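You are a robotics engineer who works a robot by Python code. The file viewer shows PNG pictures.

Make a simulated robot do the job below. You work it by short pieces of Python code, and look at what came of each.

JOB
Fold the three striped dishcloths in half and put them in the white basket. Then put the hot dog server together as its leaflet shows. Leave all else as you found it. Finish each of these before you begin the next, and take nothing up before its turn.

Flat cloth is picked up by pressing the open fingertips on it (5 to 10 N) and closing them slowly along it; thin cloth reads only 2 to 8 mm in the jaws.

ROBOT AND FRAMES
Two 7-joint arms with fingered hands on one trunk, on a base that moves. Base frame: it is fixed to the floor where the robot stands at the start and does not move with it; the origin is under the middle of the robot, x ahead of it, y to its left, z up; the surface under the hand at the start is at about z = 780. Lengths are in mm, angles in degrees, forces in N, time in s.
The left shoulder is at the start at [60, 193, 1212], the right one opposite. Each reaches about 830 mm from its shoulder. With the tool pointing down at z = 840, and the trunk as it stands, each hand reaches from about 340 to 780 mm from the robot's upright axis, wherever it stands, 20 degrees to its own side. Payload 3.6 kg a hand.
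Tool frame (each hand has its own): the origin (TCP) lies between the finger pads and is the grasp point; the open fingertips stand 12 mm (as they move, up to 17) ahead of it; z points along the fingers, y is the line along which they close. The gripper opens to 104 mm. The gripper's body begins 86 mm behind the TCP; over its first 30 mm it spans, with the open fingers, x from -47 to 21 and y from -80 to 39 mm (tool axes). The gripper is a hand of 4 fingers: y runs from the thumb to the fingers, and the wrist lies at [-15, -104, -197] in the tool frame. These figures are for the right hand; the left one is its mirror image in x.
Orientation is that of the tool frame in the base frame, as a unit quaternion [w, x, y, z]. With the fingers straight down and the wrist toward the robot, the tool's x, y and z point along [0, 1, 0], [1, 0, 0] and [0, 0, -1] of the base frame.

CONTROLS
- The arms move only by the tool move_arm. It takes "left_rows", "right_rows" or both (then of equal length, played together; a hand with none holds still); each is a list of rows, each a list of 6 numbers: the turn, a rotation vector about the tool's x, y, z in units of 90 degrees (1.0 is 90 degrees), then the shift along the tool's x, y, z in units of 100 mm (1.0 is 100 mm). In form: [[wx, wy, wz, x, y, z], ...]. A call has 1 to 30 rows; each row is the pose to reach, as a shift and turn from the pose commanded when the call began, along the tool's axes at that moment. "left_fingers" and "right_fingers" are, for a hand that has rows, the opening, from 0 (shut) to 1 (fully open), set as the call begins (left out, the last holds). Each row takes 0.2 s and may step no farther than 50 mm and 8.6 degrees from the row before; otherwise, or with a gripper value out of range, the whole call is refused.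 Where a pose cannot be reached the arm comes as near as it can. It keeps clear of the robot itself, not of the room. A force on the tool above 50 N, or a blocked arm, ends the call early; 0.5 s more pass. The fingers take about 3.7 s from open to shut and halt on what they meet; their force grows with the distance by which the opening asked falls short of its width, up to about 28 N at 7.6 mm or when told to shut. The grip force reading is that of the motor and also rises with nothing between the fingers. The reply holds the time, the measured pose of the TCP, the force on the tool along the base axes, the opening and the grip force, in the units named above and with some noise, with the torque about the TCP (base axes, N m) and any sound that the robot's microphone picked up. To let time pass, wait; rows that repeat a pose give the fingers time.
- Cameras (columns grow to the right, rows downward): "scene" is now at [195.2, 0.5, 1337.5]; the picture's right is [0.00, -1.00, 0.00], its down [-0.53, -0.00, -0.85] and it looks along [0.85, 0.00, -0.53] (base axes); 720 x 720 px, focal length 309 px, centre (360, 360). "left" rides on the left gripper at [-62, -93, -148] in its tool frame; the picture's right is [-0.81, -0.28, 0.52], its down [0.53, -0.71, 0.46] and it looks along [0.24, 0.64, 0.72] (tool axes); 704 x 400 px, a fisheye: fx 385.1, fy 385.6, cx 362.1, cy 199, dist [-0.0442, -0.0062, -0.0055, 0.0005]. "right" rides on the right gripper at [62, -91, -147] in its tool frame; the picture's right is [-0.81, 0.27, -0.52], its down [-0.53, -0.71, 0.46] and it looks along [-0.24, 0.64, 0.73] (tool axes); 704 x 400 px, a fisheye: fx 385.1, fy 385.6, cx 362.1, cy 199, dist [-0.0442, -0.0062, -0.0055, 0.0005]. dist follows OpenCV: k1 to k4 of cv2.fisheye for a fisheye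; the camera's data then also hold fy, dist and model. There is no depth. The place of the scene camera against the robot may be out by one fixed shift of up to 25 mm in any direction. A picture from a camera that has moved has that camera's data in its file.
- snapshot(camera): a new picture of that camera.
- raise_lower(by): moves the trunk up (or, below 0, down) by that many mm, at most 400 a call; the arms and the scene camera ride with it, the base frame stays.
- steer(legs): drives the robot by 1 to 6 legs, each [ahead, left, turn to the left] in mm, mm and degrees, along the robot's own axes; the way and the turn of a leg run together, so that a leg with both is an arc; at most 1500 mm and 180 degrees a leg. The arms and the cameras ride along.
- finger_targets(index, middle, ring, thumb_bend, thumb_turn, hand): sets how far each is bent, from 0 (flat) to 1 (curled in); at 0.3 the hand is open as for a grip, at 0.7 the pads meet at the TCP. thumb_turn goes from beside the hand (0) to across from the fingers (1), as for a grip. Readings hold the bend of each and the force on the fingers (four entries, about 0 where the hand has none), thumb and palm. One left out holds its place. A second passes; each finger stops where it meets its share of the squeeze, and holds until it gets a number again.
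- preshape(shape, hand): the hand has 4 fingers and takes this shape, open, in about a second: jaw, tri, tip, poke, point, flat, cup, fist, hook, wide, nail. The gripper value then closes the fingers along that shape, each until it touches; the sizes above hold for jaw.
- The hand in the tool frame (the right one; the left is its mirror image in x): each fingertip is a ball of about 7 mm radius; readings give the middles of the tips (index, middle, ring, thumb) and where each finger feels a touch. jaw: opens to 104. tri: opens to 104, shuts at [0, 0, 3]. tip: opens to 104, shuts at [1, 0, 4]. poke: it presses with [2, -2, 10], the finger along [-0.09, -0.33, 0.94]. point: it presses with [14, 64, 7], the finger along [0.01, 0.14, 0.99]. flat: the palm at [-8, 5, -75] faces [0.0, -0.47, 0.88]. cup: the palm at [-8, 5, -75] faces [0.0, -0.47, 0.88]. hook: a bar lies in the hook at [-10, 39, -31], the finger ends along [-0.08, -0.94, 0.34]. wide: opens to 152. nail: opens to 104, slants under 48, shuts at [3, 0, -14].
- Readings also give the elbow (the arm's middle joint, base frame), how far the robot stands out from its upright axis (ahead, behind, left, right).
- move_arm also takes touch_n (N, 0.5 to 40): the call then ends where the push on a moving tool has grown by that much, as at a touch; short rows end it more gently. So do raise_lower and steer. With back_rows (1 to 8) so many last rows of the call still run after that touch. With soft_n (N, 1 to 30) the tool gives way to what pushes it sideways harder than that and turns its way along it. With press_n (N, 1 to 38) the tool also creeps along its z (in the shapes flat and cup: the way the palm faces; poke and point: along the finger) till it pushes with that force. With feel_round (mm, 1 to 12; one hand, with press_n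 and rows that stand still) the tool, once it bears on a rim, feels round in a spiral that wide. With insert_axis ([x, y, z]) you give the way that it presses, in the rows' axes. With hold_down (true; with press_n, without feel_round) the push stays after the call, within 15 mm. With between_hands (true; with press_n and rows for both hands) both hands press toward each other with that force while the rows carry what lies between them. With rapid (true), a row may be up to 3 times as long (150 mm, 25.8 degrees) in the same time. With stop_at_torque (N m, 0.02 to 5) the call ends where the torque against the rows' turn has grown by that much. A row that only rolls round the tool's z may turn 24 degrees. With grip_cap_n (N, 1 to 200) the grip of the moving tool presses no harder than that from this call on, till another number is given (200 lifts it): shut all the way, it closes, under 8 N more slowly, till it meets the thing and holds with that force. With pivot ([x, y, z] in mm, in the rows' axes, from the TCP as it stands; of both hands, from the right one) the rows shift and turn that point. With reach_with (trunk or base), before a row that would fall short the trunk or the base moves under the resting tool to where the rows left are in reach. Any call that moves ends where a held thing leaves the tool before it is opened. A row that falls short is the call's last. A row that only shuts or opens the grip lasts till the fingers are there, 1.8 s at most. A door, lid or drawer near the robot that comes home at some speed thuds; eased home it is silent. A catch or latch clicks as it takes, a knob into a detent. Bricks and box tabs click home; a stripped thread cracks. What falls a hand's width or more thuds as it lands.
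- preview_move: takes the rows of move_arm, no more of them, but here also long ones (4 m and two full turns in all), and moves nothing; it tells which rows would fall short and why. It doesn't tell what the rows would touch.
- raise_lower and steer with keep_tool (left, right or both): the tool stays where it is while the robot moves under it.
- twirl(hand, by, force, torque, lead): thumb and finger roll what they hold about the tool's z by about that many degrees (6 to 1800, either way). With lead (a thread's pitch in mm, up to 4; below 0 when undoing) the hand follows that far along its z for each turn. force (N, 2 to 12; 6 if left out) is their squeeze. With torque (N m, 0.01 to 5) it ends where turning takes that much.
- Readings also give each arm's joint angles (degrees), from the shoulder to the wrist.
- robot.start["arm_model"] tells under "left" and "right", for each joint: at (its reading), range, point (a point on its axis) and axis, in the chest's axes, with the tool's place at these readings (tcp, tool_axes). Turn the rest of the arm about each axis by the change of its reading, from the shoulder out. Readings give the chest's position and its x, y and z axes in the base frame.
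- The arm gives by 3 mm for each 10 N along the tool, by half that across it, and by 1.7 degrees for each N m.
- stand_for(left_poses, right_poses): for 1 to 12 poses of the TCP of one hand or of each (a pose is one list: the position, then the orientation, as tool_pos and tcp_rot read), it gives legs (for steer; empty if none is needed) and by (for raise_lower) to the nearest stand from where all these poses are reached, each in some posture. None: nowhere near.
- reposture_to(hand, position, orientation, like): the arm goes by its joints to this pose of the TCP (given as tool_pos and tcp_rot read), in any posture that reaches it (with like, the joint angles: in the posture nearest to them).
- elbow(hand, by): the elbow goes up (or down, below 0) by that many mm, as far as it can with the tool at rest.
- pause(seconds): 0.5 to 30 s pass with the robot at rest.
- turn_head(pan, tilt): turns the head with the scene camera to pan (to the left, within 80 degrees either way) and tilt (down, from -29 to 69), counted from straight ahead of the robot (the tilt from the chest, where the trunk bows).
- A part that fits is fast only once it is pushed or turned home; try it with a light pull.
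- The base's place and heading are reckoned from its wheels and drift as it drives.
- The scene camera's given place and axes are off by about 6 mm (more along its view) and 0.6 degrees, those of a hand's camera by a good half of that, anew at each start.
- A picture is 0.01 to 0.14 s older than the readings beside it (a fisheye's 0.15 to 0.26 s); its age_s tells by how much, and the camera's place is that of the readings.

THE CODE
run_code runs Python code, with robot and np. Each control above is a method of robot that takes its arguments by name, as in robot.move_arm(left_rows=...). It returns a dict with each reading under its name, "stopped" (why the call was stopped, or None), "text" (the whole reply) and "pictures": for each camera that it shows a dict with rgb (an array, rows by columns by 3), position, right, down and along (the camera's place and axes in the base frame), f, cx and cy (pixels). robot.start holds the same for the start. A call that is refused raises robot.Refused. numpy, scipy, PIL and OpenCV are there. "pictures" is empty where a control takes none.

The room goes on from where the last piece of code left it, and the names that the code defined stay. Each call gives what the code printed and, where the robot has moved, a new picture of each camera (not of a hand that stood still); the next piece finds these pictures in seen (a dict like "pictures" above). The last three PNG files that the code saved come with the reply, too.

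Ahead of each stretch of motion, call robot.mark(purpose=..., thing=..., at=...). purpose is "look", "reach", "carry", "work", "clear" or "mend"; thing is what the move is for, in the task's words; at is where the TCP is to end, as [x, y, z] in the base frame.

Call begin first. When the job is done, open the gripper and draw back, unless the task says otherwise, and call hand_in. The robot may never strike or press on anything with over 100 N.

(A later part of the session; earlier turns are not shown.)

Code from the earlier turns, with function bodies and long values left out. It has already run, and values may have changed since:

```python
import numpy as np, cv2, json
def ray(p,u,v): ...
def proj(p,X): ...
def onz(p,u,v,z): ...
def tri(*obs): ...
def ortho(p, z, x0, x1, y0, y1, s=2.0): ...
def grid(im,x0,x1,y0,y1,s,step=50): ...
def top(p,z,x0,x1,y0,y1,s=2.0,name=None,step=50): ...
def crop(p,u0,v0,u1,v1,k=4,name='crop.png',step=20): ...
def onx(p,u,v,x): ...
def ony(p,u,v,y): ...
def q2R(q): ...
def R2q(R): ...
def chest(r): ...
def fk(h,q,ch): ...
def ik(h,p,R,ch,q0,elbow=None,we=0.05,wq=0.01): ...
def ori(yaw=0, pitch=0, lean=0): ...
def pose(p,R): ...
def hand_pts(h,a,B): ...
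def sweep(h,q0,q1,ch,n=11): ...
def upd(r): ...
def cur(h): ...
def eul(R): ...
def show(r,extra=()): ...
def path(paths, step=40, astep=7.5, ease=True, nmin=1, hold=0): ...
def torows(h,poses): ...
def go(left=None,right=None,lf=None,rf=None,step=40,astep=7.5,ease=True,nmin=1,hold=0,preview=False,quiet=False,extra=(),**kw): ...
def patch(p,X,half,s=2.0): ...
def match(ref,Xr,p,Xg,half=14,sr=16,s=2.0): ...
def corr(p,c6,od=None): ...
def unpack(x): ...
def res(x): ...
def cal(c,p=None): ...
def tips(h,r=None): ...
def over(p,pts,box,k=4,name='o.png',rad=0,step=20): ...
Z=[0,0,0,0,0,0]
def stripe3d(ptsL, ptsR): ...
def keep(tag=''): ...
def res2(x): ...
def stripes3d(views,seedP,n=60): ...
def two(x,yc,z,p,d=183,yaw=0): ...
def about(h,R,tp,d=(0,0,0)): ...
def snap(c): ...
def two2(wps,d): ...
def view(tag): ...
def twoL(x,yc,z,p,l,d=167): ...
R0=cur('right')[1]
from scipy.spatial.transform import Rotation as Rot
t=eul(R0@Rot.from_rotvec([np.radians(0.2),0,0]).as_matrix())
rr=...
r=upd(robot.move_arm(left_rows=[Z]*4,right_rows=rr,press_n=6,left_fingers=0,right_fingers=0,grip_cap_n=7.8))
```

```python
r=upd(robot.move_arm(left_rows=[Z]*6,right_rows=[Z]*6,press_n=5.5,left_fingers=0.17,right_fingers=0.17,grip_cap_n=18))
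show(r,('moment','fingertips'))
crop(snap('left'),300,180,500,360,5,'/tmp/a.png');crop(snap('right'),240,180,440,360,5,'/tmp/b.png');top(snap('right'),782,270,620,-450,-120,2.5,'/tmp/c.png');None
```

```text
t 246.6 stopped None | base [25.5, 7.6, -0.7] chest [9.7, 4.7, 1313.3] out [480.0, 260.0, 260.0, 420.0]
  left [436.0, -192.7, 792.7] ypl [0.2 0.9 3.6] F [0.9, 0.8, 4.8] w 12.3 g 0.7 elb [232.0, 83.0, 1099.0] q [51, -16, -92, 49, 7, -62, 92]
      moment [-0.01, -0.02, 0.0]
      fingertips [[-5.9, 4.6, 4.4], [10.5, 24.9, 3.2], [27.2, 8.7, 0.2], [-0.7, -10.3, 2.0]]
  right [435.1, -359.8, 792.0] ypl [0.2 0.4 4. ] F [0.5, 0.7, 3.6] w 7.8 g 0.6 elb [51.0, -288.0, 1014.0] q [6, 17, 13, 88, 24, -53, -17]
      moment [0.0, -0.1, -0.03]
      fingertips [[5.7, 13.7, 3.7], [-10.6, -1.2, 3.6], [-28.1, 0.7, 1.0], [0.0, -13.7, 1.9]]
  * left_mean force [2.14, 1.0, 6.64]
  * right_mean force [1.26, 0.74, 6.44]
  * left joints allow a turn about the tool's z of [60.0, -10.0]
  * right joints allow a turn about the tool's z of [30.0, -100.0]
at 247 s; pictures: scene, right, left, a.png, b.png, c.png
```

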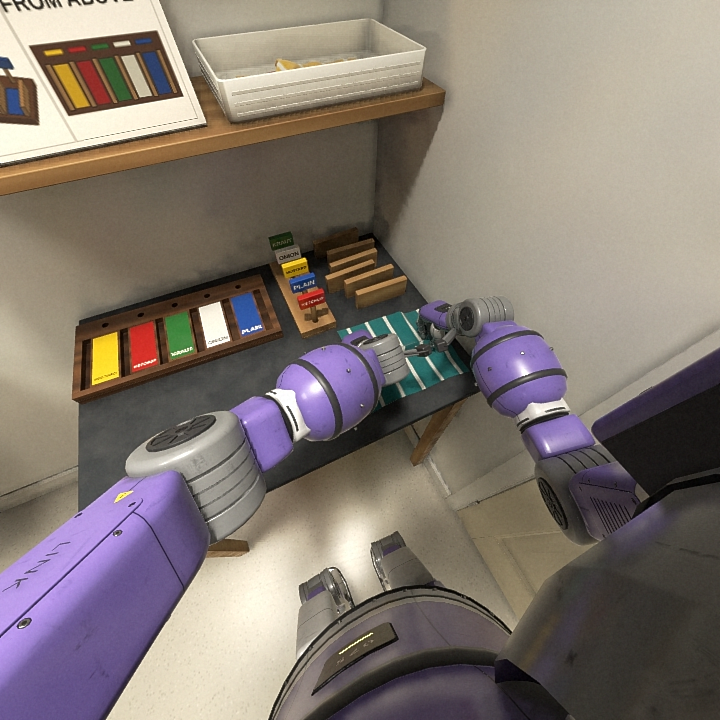

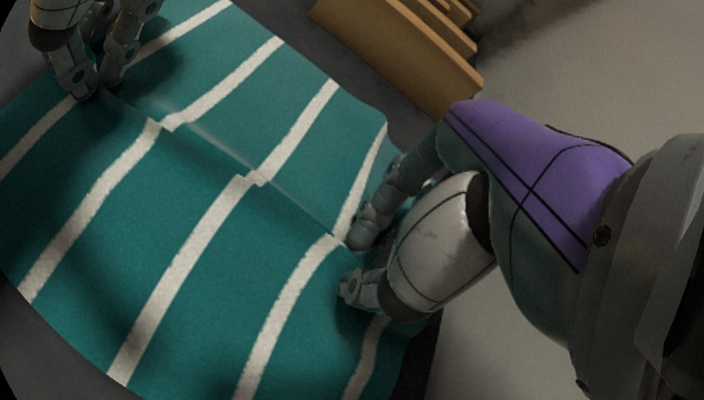

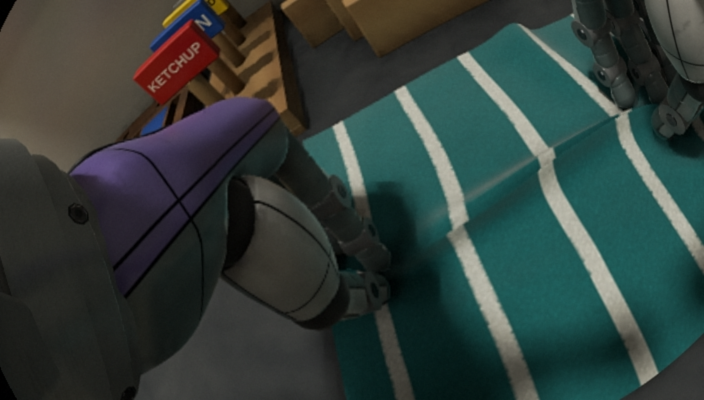

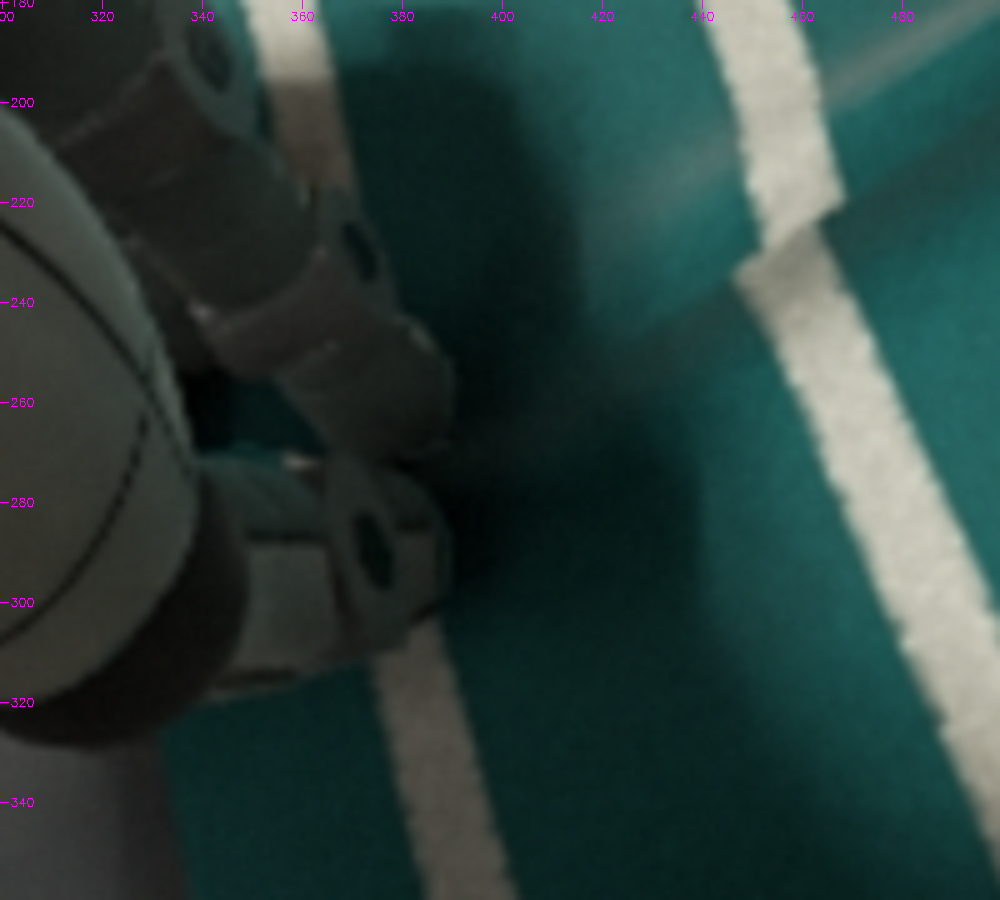

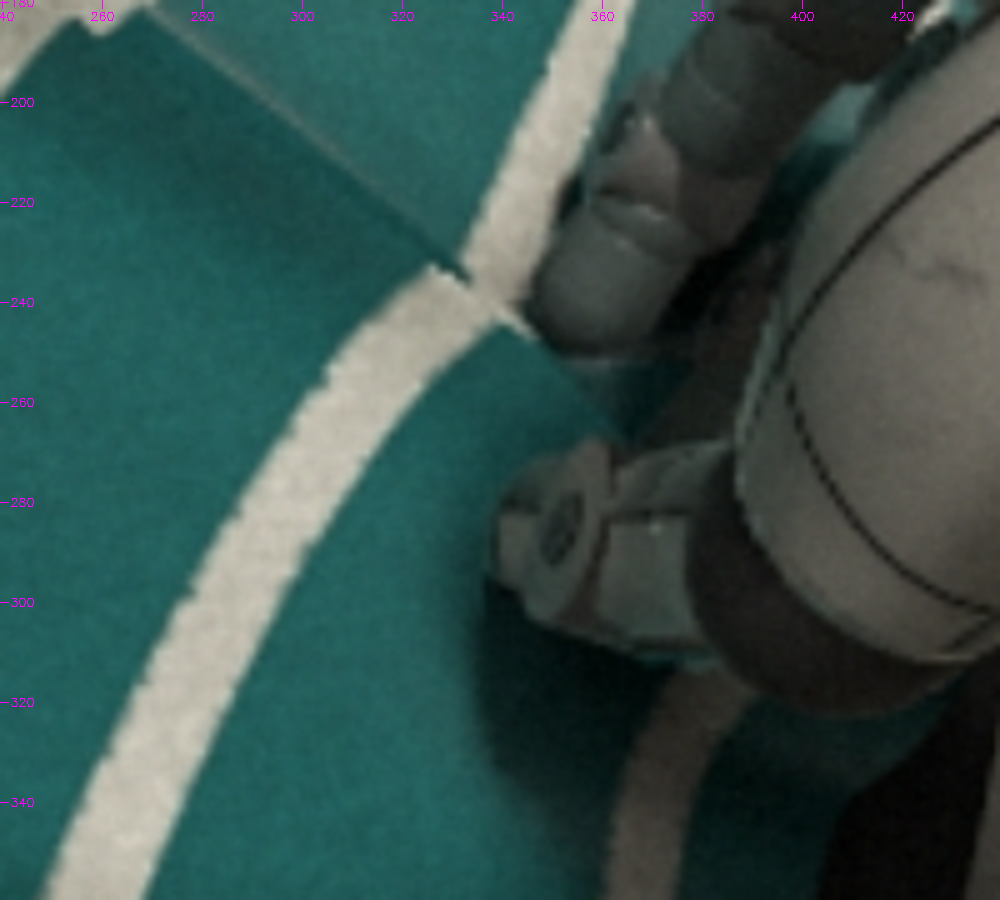

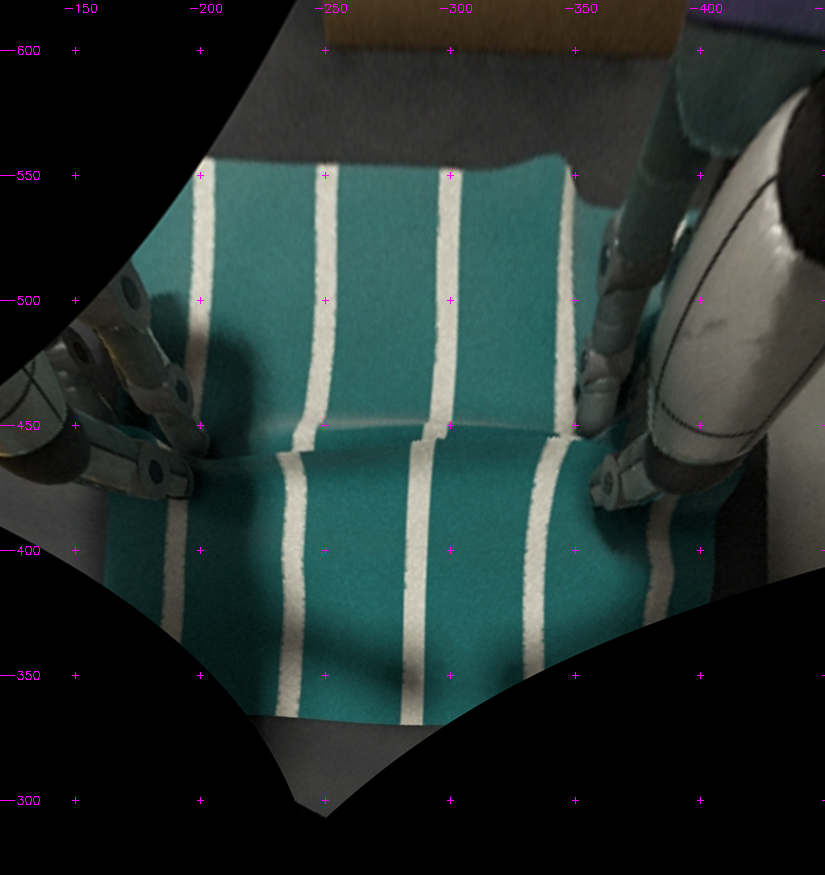

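```python
r=upd(robot.move_arm(left_rows=[Z]*3,right_rows=[Z]*3,press_n=3,left_fingers=0,right_fingers=0,grip_cap_n=12))
show(r,('moment','fingertips'))
crop(snap('left'),300,180,500,360,5,'/tmp/a.png');crop(snap('right'),240,180,440,360,5,'/tmp/b.png');top(snap('left'),782,270,620,-450,-120,2.5,'/tmp/c.png');None
```

```text
t 247.9 stopped None | base [25.5, 7.6, -0.7] chest [9.8, 4.5, 1313.4] out [470.0, 260.0, 260.0, 420.0]
  left [435.6, -193.1, 792.1] ypl [0.2 0.7 3.8] F [0.0, 0.0, 4.3] w 7.3 g 11.4 elb [232.0, 83.0, 1099.0] q [51, -16, -92, 49, 7, -62, 92]
      moment [0.03, 0.02, 0.03]
      fingertips [[-5.9, 4.6, 4.4], [11.1, 19.3, 1.5], [26.7, 6.2, -0.6], [-0.1, -9.0, 2.3]]
  right [435.5, -359.7, 791.2] ypl [0.2 0.2 4.1] F [1.0, 0.0, 2.8] w 5.9 g 11.7 elb [52.0, -288.0, 1014.0] q [7, 17, 12, 87, 23, -53, -17]
      moment [-0.06, -0.06, -0.03]
      fingertips [[6.3, 9.1, 1.9], [-10.3, -0.8, 4.0], [-28.1, 0.7, 1.0], [0.7, -9.3, 0.9]]
  * left_mean force [0.35, 0.11, 2.91]
  * right_mean force [1.22, 0.1, 2.45]
  * left joints allow a turn about the tool's z of [60.0, -10.0]
  * right joints allow a turn about the tool's z of [30.0, -100.0]
at 248 s; pictures: scene, left, a.png, b.png, c.png
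```

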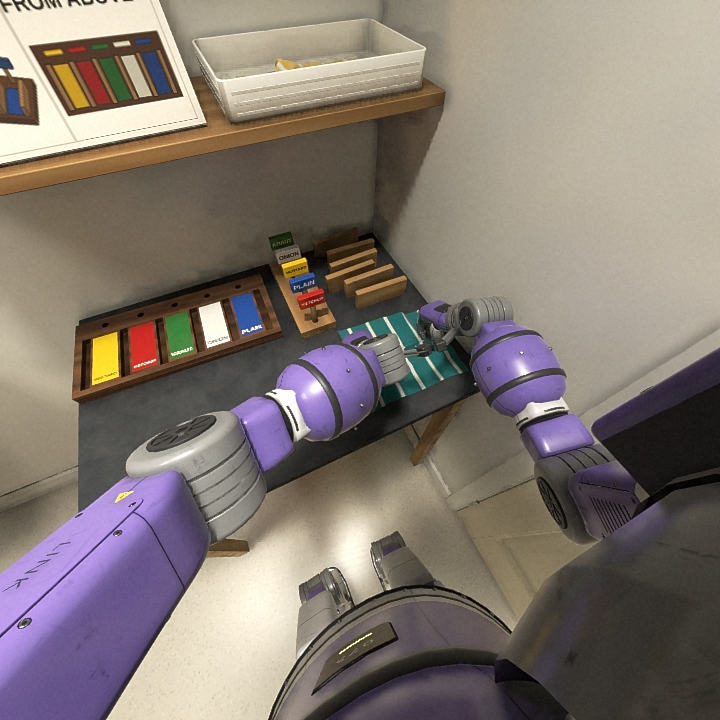

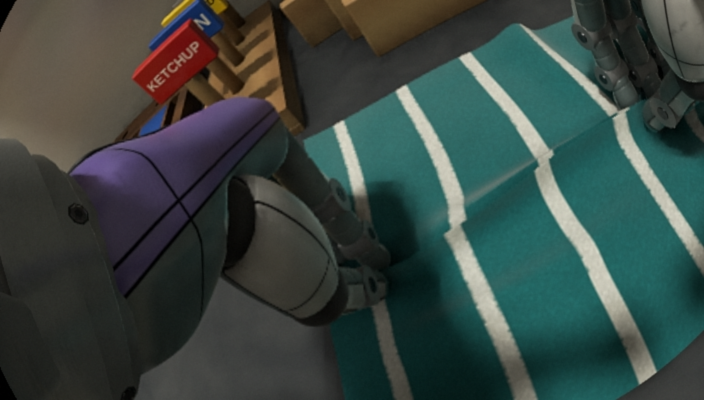

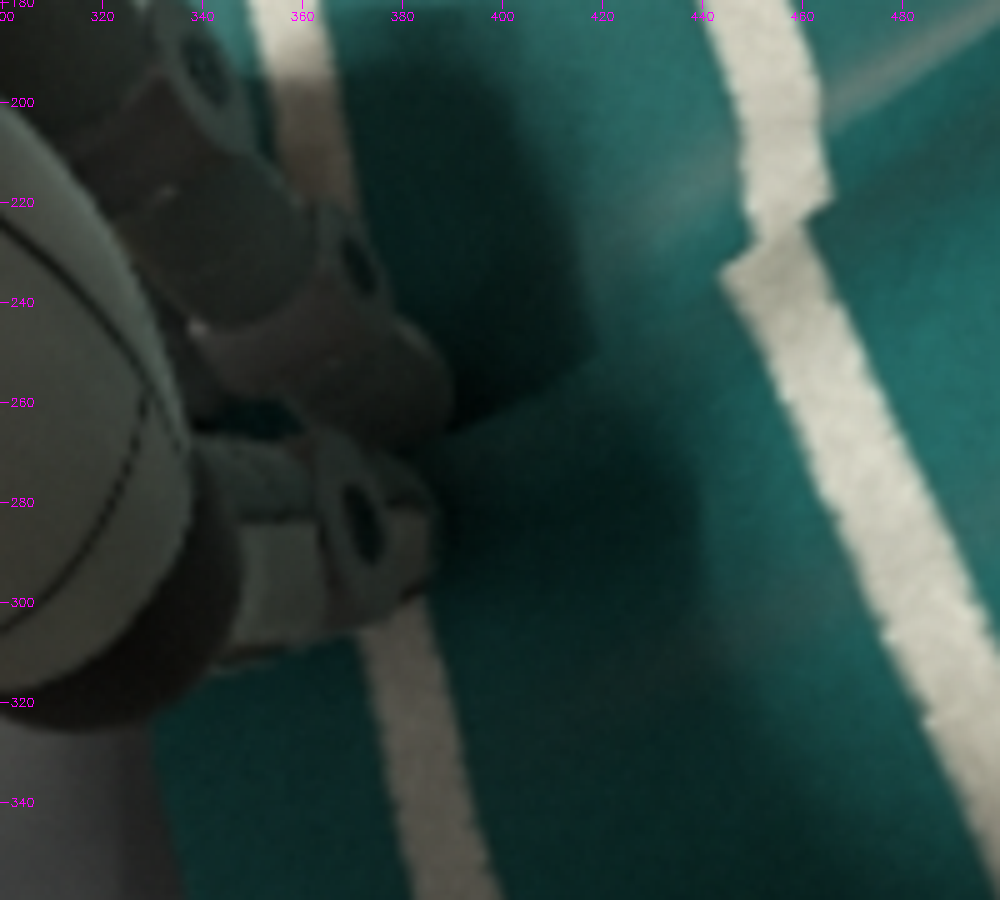

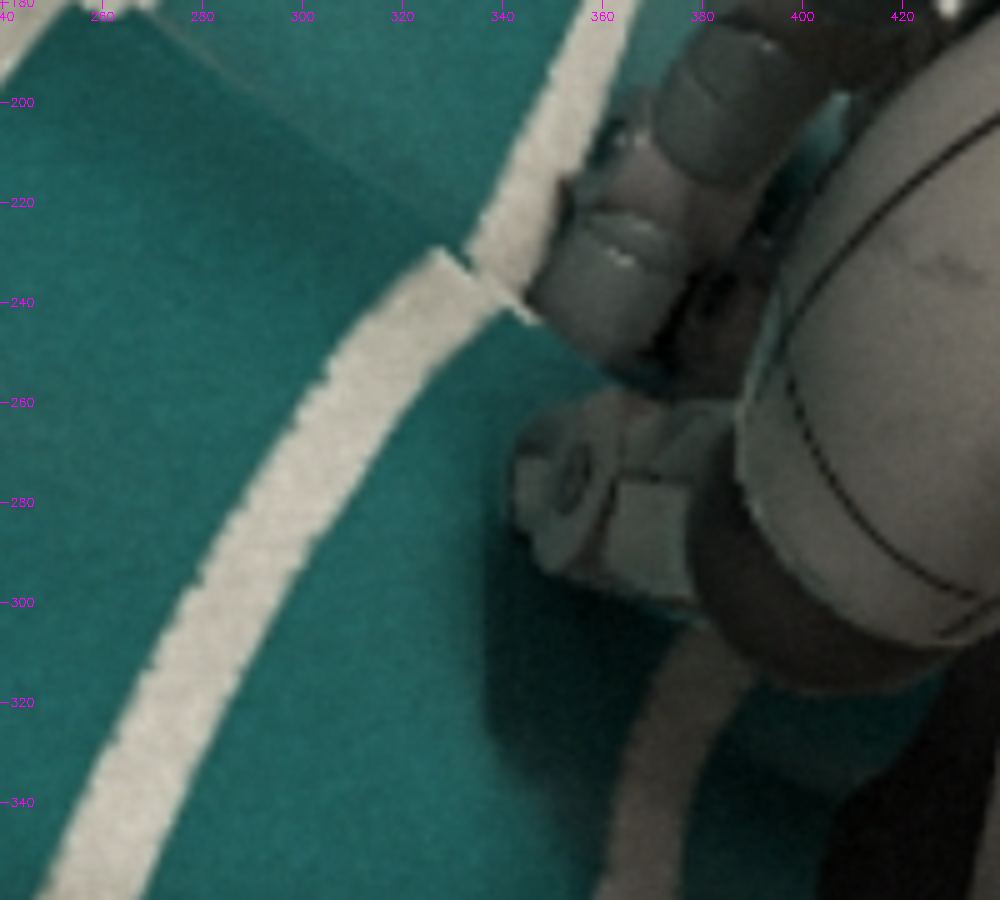

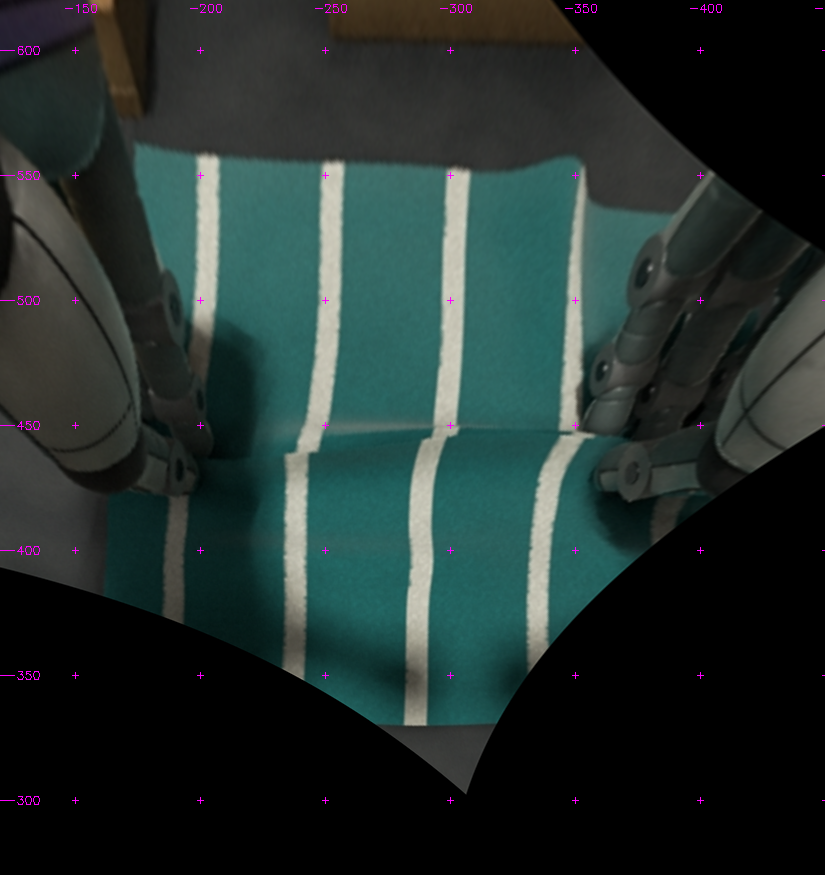

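```python
robot.mark(purpose='work',thing='teal dishcloth',at=[435,-276,822])
r=go(left=[((435.5,-193,822),ori(0,0.8,4))],right=[((435,-360,822),ori(0,0.5,4))],step=6,extra=('fingertips',))
```

```text
t 249.6 stopped None | base [25.5, 7.6, -0.7] chest [10.1, 4.2, 1313.3] out [470.0, 260.0, 260.0, 420.0]
  left [435.2, -192.7, 820.8] ypl [0.4 0.6 4.2] F [-0.1, -0.1, 0.1] w 7.3 g 12.0 elb [243.0, 99.0, 1101.0] q [53, -13, -90, 58, 8, -68, 90]
      fingertips [[-5.9, 4.6, 4.4], [10.8, 18.2, 2.2], [26.3, 5.7, 0.4], [1.1, -8.3, 1.9]]
  right [434.0, -360.0, 821.0] ypl [-0.3  0.3  4. ] F [-0.3, 0.3, -0.6] w 3.4 g 11.8 elb [48.0, -292.0, 1015.0] q [6, 18, 13, 94, 23, -59, -14]
      fingertips [[5.9, 9.7, 3.0], [-11.0, -1.3, 4.9], [-28.1, 0.7, 1.0], [1.7, -8.5, 0.7]]
  * left joints allow a turn about the tool's z of [60.0, -10.0]
  * right joints allow a turn about the tool's z of [30.0, -120.0]
at 250 s; pictures: scene, right, left
```

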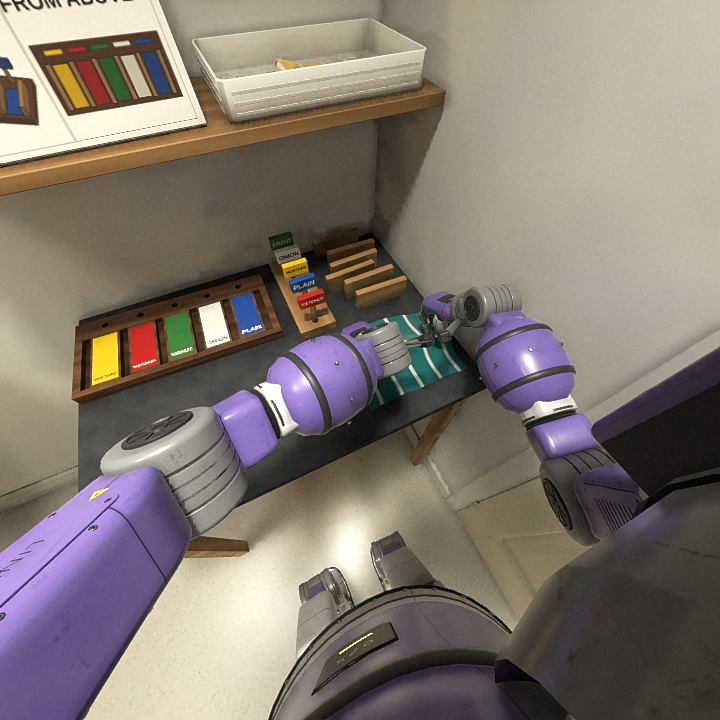

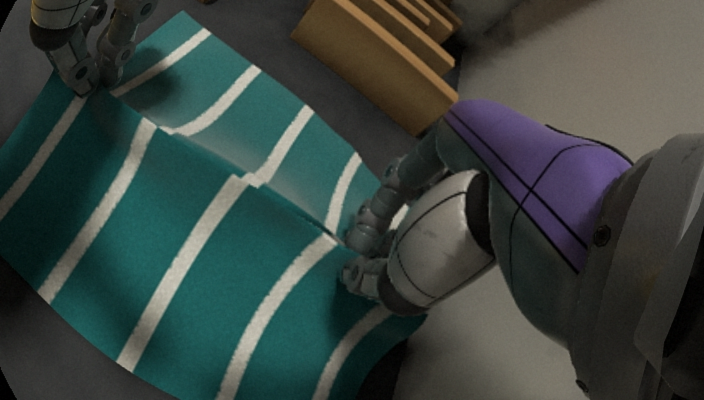

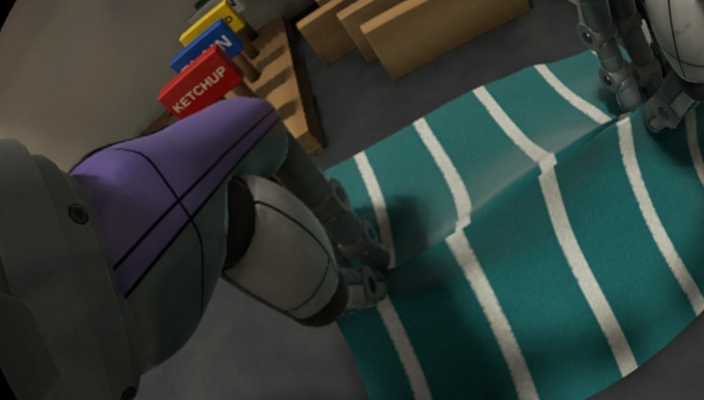

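```python
top(cal('right'),782,270,620,-450,-120,2.5,'/tmp/a.png');top(cal('left'),782,270,620,-450,-120,2.5,'/tmp/b.png');top(cal('scene'),782,270,620,-450,-120,2.5,'/tmp/c.png')
L=cal('left');Rr=cal('right')
print('crest s2',tri((L,455,235),(Rr,148,120)),'s3',tri((L,547,168),(Rr,236,177)),'s4',tri((L,623,119),(Rr,328,238)))
```

```text
crest s2 (array([ 422.9, -239.3,  832.2]), array([0.6, 0.6])) s3 (array([ 423.2, -285.8,  838.7]), array([0.8, 0.8])) s4 (array([ 427.2, -333.8,  833.6]), array([0.5, 0.5]))
at 250 s; pictures: a.png, b.png, c.png
```

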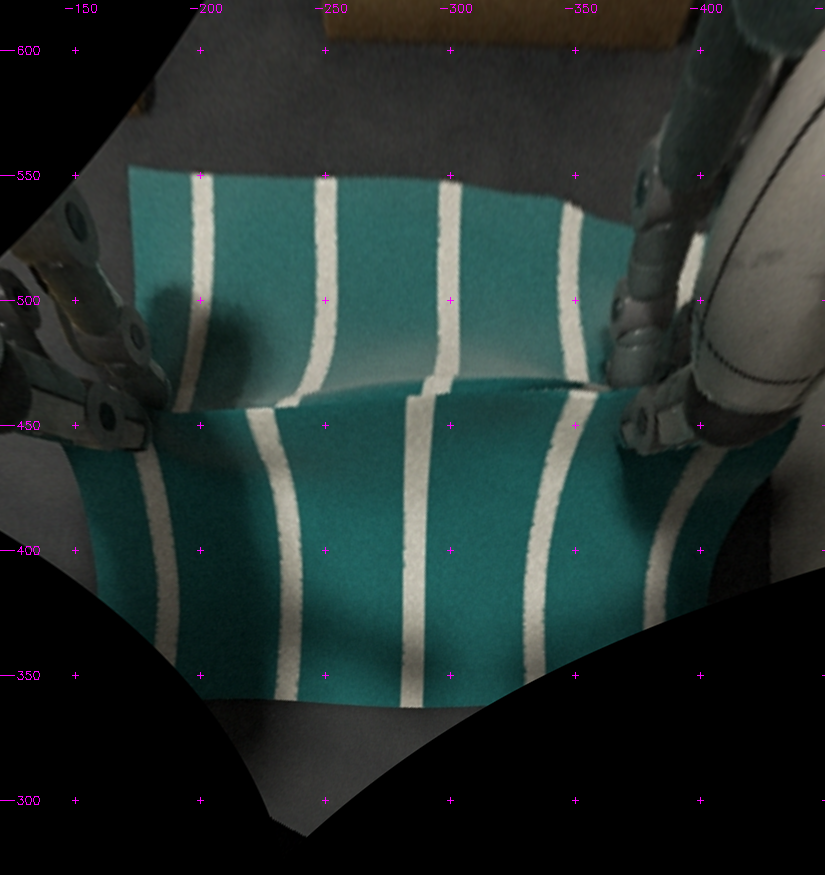

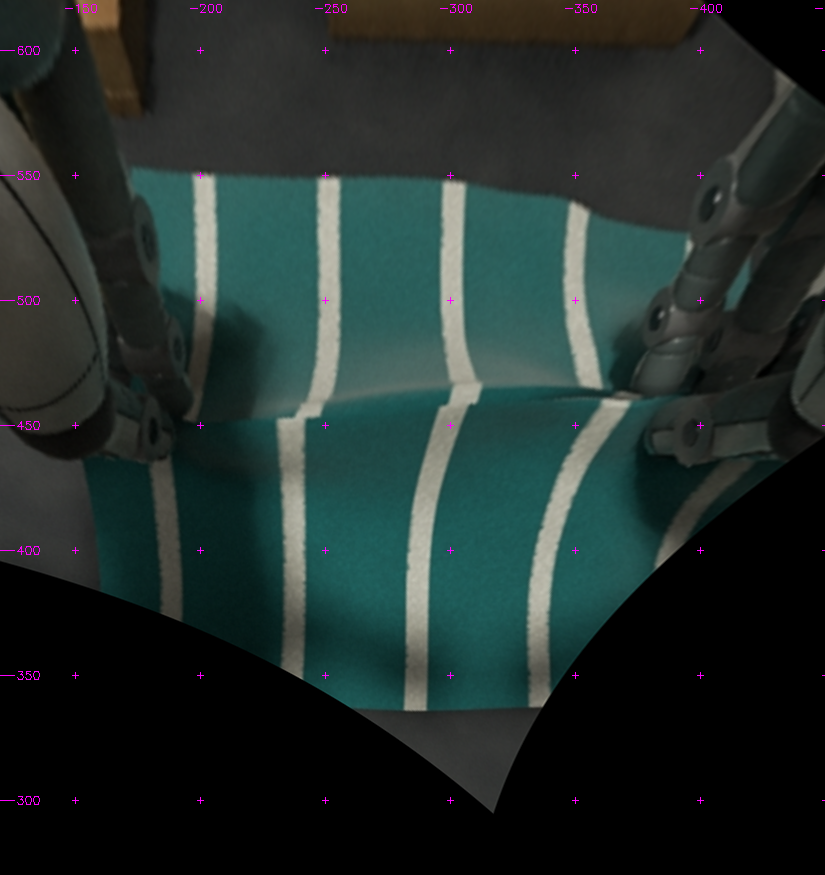

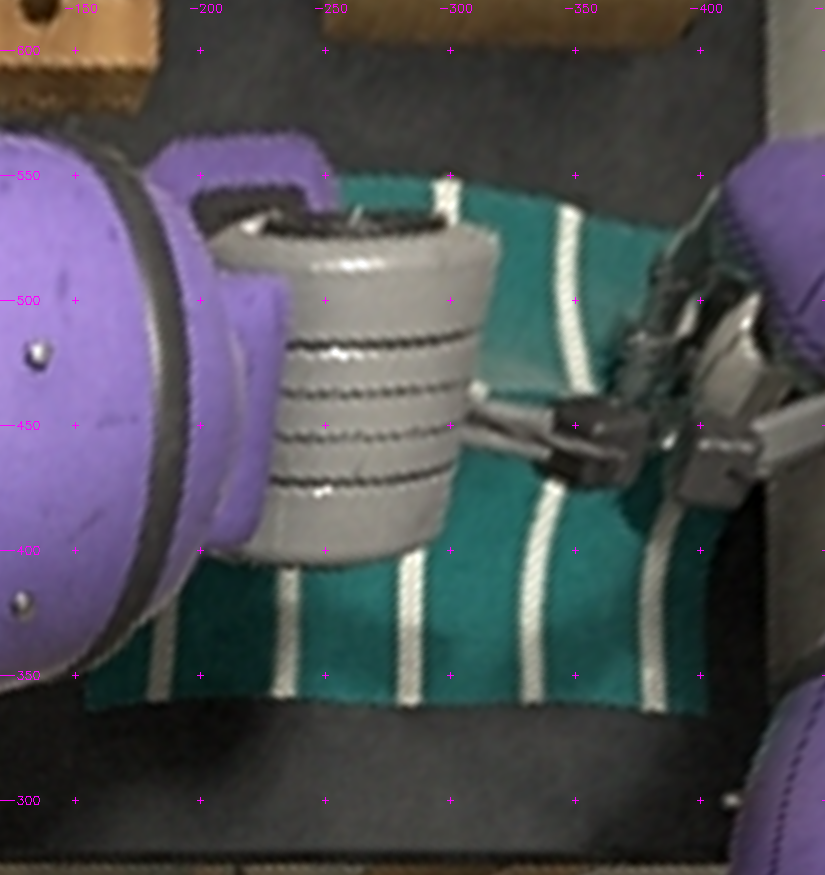

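```python
robot.mark(purpose='work',thing='teal dishcloth',at=[435,-252,960])
r=go(left=[((435.5,-188,870),ori(0,1,3)),((435.5,-168,960),ori(0,3,2))],right=[((435,-355,870),ori(0,1,3)),((435,-335,960),ori(0,3,2))],step=11,extra=('fingertips',))
```

```text
t 253.0 stopped None | base [25.5, 7.6, -0.7] chest [10.3, 4.3, 1313.1] out [470.0, 260.0, 260.0, 400.0]
  left [435.1, -168.4, 959.8] ypl [-0.4  3.   1.7] F [0.5, -0.1, -0.2] w 7.3 g 11.9 elb [295.0, 141.0, 1151.0] q [66, -4, -87, 87, 18, -91, 89]
      fingertips [[-5.9, 4.6, 4.4], [10.8, 18.2, 2.2], [26.3, 5.7, 0.4], [1.1, -8.3, 1.9]]
  right [434.2, -334.8, 959.8] ypl [0.2 3.3 1.9] F [-0.5, 0.4, -0.6] w 3.4 g 11.8 elb [61.0, -311.0, 1024.0] q [8, 22, 16, 117, 26, -81, -5]
      fingertips [[5.9, 9.7, 3.0], [-11.0, -1.3, 4.9], [-28.1, 0.7, 1.0], [1.7, -8.5, 0.7]]
  * left joints allow a turn about the tool's z of [140.0, -50.0]
  * right joints allow a turn about the tool's z of [30.0, -200.0]
at 253 s; pictures: scene, right, left
```

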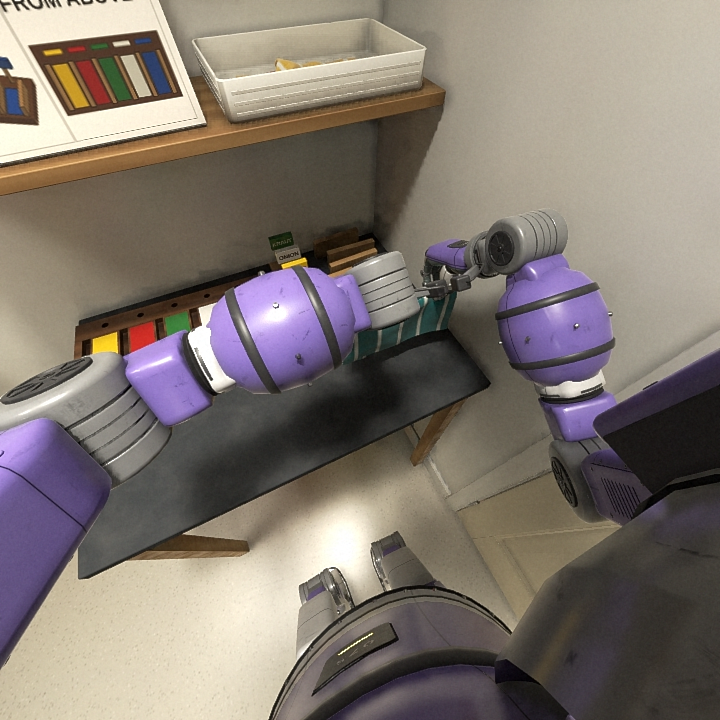

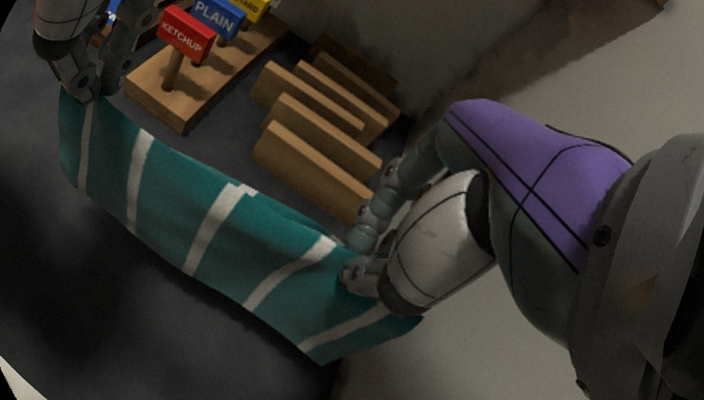

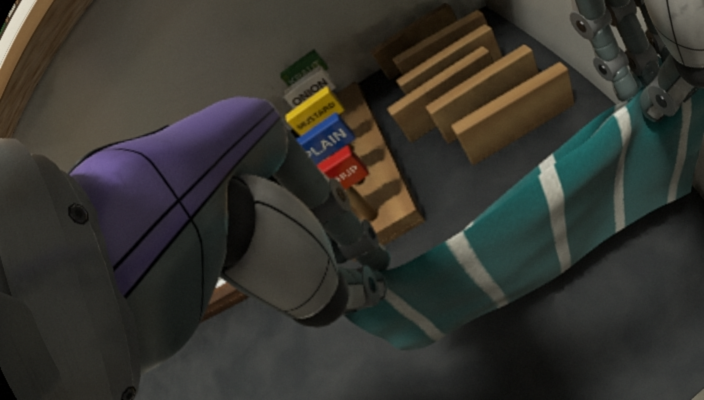

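```python
keep('teal_lifted')
robot.mark(purpose='carry',thing='teal dishcloth',at=[600,-220,1420])
Lw,Rw=two2([(460,-235,1090,13),(495,-222,1235,29),(548,-218,1385,42),(600,-218,1420,45)],167)
go(left=Lw,right=Rw,step=26,preview=True)
r=go(left=Lw,right=Rw,step=26)
```

```text
21 rows: every row is in reach
left fingertips at the last pose, as now bent (base frame): [[606.0, -138.0, 1420.0], [614.0, -121.0, 1431.0], [604.0, -105.0, 1424.0], [596.0, -131.0, 1413.0]]
right fingertips at the last pose, as now bent (base frame): [[610.0, -295.0, 1424.0], [603.0, -312.0, 1416.0], [602.0, -329.0, 1419.0], [596.0, -299.0, 1413.0]]
t 258.7 stopped None | base [25.5, 7.6, -0.7] chest [9.3, 4.4, 1313.6] out [610.0, 260.0, 260.0, 390.0]
  left [599.4, -131.8, 1419.4] ypl [-0.1 45.   0.2] F [0.3, -0.9, -0.1] w 7.3 g 12.0 elb [325.0, 157.0, 1412.0] q [115, -2, -80, 78, 25, -85, 76]
  right [600.9, -300.3, 1419.3] ypl [ 0.  44.7  0.4] F [-0.1, 0.3, -0.8] w 3.6 g 11.4 elb [295.0, -319.0, 1212.0] q [71, 24, 2, 103, 24, -85, 3]
  * left joints allow a turn about the tool's z of [110.0, -50.0]
  * right joints allow a turn about the tool's z of [40.0, -130.0]
at 259 s; pictures: scene, right, left
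```

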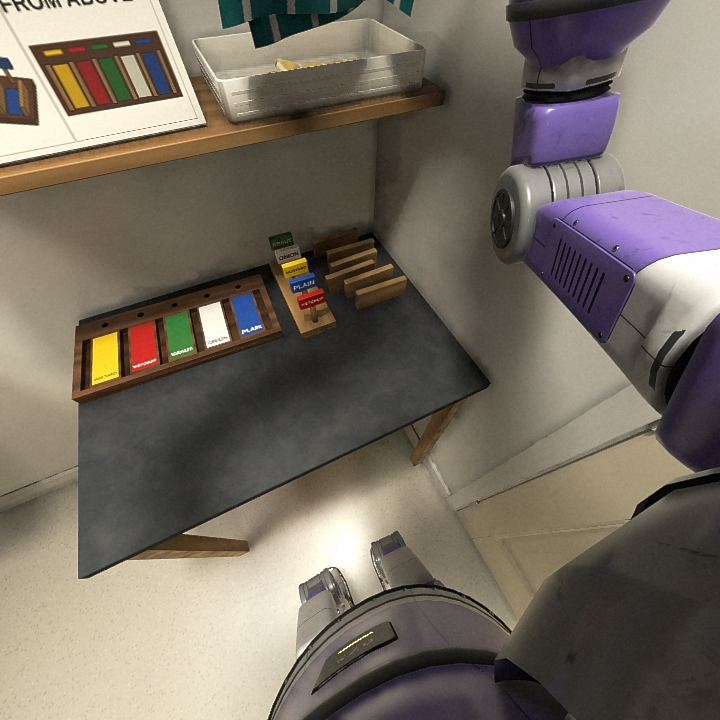

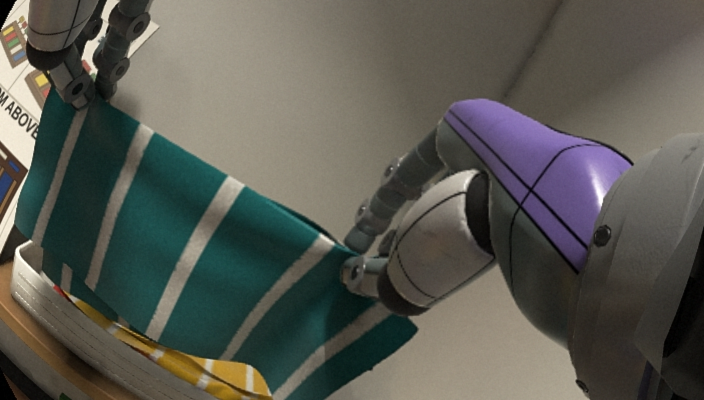

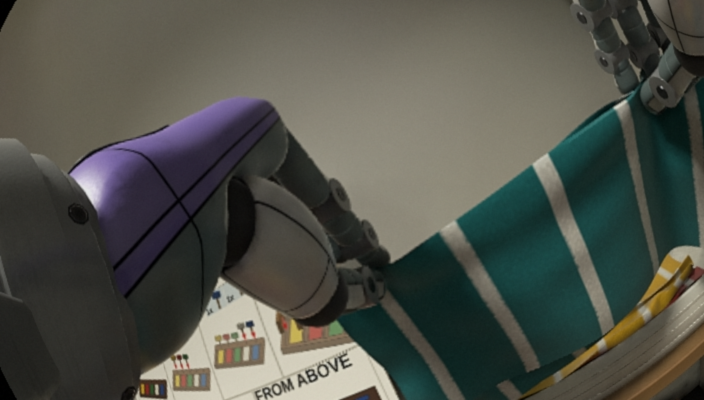

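```python
keep('table_free_3')
L=cal('left');Rr=cal('right');Sc=cal('scene')
crop(seen['right'],0,180,200,360,5,'/tmp/a.png',10);crop(seen['scene'],200,0,430,80,5,'/tmp/b.png',10)
print(tri((Rr,14,224),(Sc,224,27)));print(tri((Rr,45,277),(Sc,254,48)))
```

```text
(array([ 622. ,  -98.3, 1301.5]), array([0., 0.]))
(array([ 635. , -130.8, 1277.1]), array([2.8, 2.8]))
at 259 s; pictures: a.png, b.png
```

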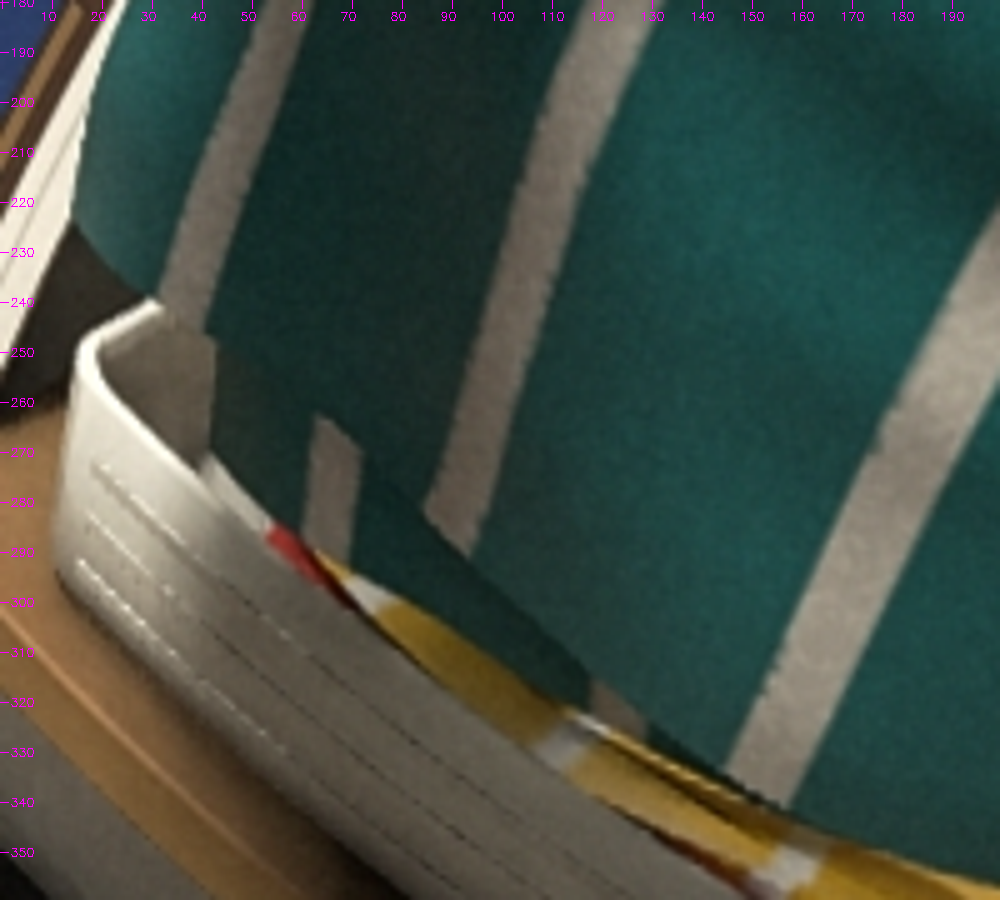

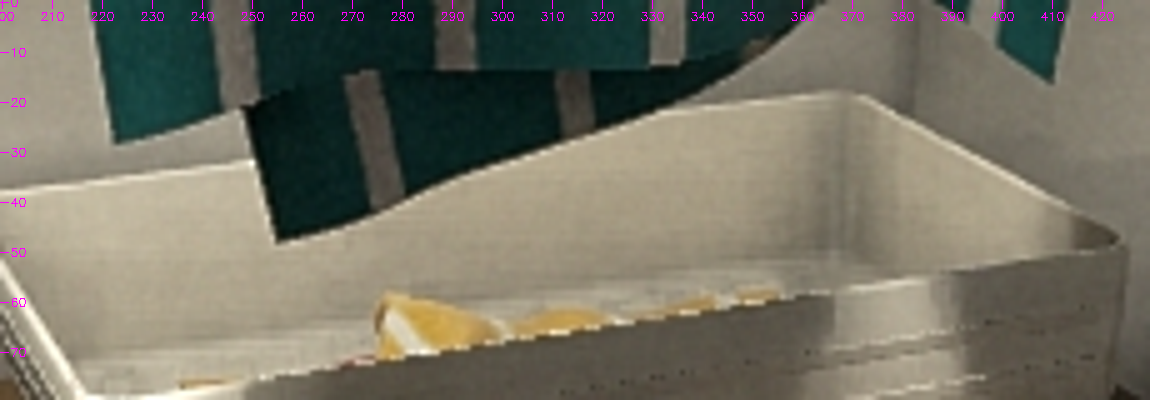

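```python
robot.mark(purpose='carry',thing='teal dishcloth',at=[738,-218,1420])
r=upd(robot.turn_head(pan=-28,tilt=18))
r=upd(robot.steer(legs=[[140,0,0]]));show(r)
L=snap('left');Rr=snap('right');Sc=snap('scene')
for uv in [(229,388),(243,438),(433,390),(376,361)]: print(uv,onz(Sc,*uv,1250))
crop(Sc,210,260,460,480,4,'/tmp/a.png');None
```

```text
t 263.3 stopped None | base [167.1, 1.4, -0.5] chest [148.2, 3.2, 1313.6] out [600.0, 260.0, 260.0, 390.0]
  left [737.4, -135.4, 1420.9] ypl [-0.3 45.1  0.2] F [-0.2, -0.8, -0.3] w 7.3 g 11.6 elb [465.0, 154.0, 1413.0] q [116, -2, -80, 78, 25, -85, 76]
  right [738.0, -304.0, 1420.4] ypl [-0.2 44.9  0.3] F [0.0, 0.4, -1.0] w 3.6 g 12.3 elb [433.0, -322.0, 1212.0] q [71, 24, 2, 103, 24, -85, 3]
(229, 388) [ 843.9  -84.3 1250. ]
(243, 438) [ 663.6  -79.  1250. ]
(433, 390) [ 661.7 -397.1 1250. ]
(376, 361) [ 846.  -393.4 1250. ]
at 265 s; pictures: scene, right, left, a.png
```

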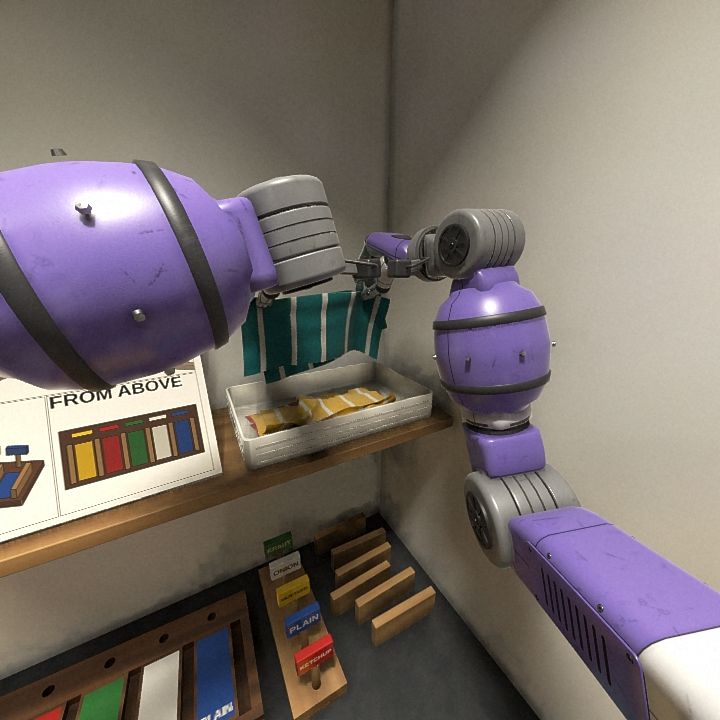

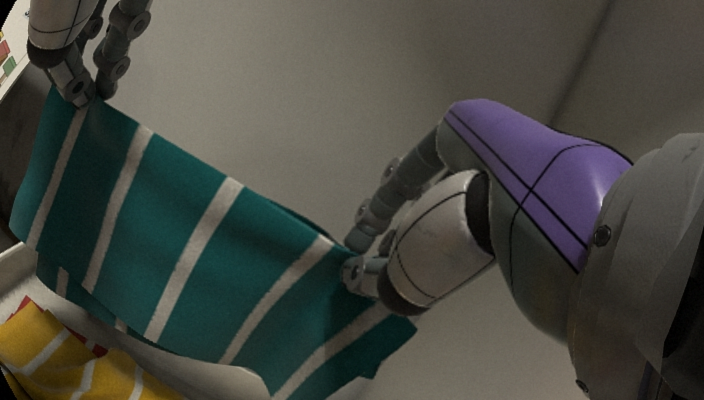

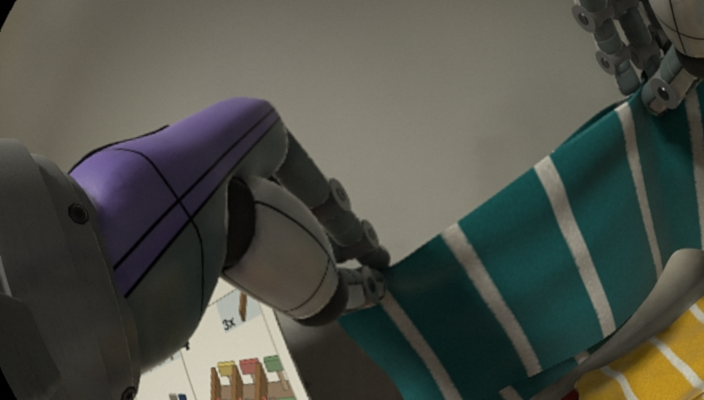

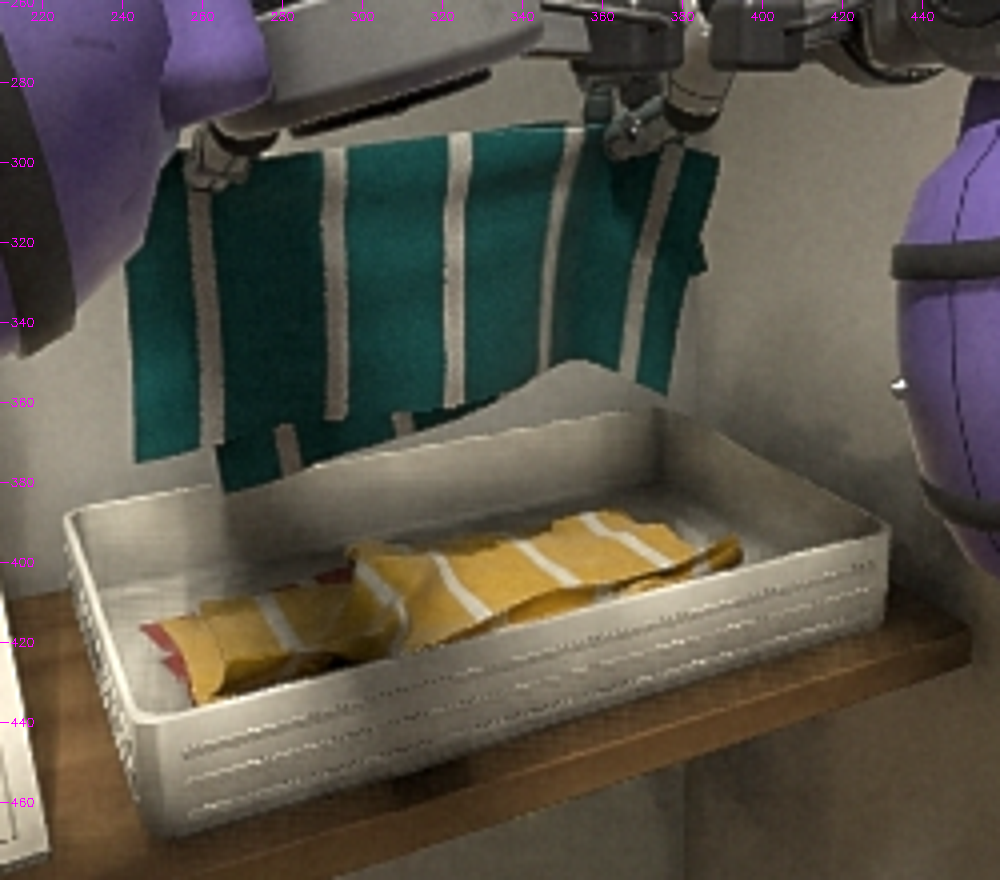

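```python
print('far R',tri((Sc,386,327),(Rr,373,378)))
print('fold R',tri((Sc,389,299),(Rr,417,329)))
print('near L',tri((Sc,243,375),(Rr,11,228)))
print('far L',tri((Sc,265.5,382.5),(Rr,36,274)))
print('near s3',tri((Sc,323.5,361.5),(Rr,150,340),(L,608,333)))
print('near s4',tri((Sc,345.5,352),(Rr,225,362),(L,660,275)))
print('near s5',tri((Sc,366,353),(Rr,278,398)))
```

```text
far R (array([ 781.4, -376. , 1341.8]), array([1.3, 1.3]))
fold R (array([ 747.9, -357.7, 1400.8]), array([0.7, 0.7]))
near L (array([ 759.2, -100.8, 1299.4]), array([1.3, 1.3]))
far L (array([ 762.4, -132.9, 1280.4]), array([0.2, 0.2]))
near s3 (array([ 754.1, -230.2, 1303. ]), array([0.4, 0.6, 0.4]))
near s4 (array([ 764.3, -278.5, 1310. ]), array([1. , 1.4, 2. ]))
near s5 (array([ 769.5, -323.2, 1299.8]), array([0.2, 0.2]))
at 265 s; pictures: none, as the robot has not moved
```

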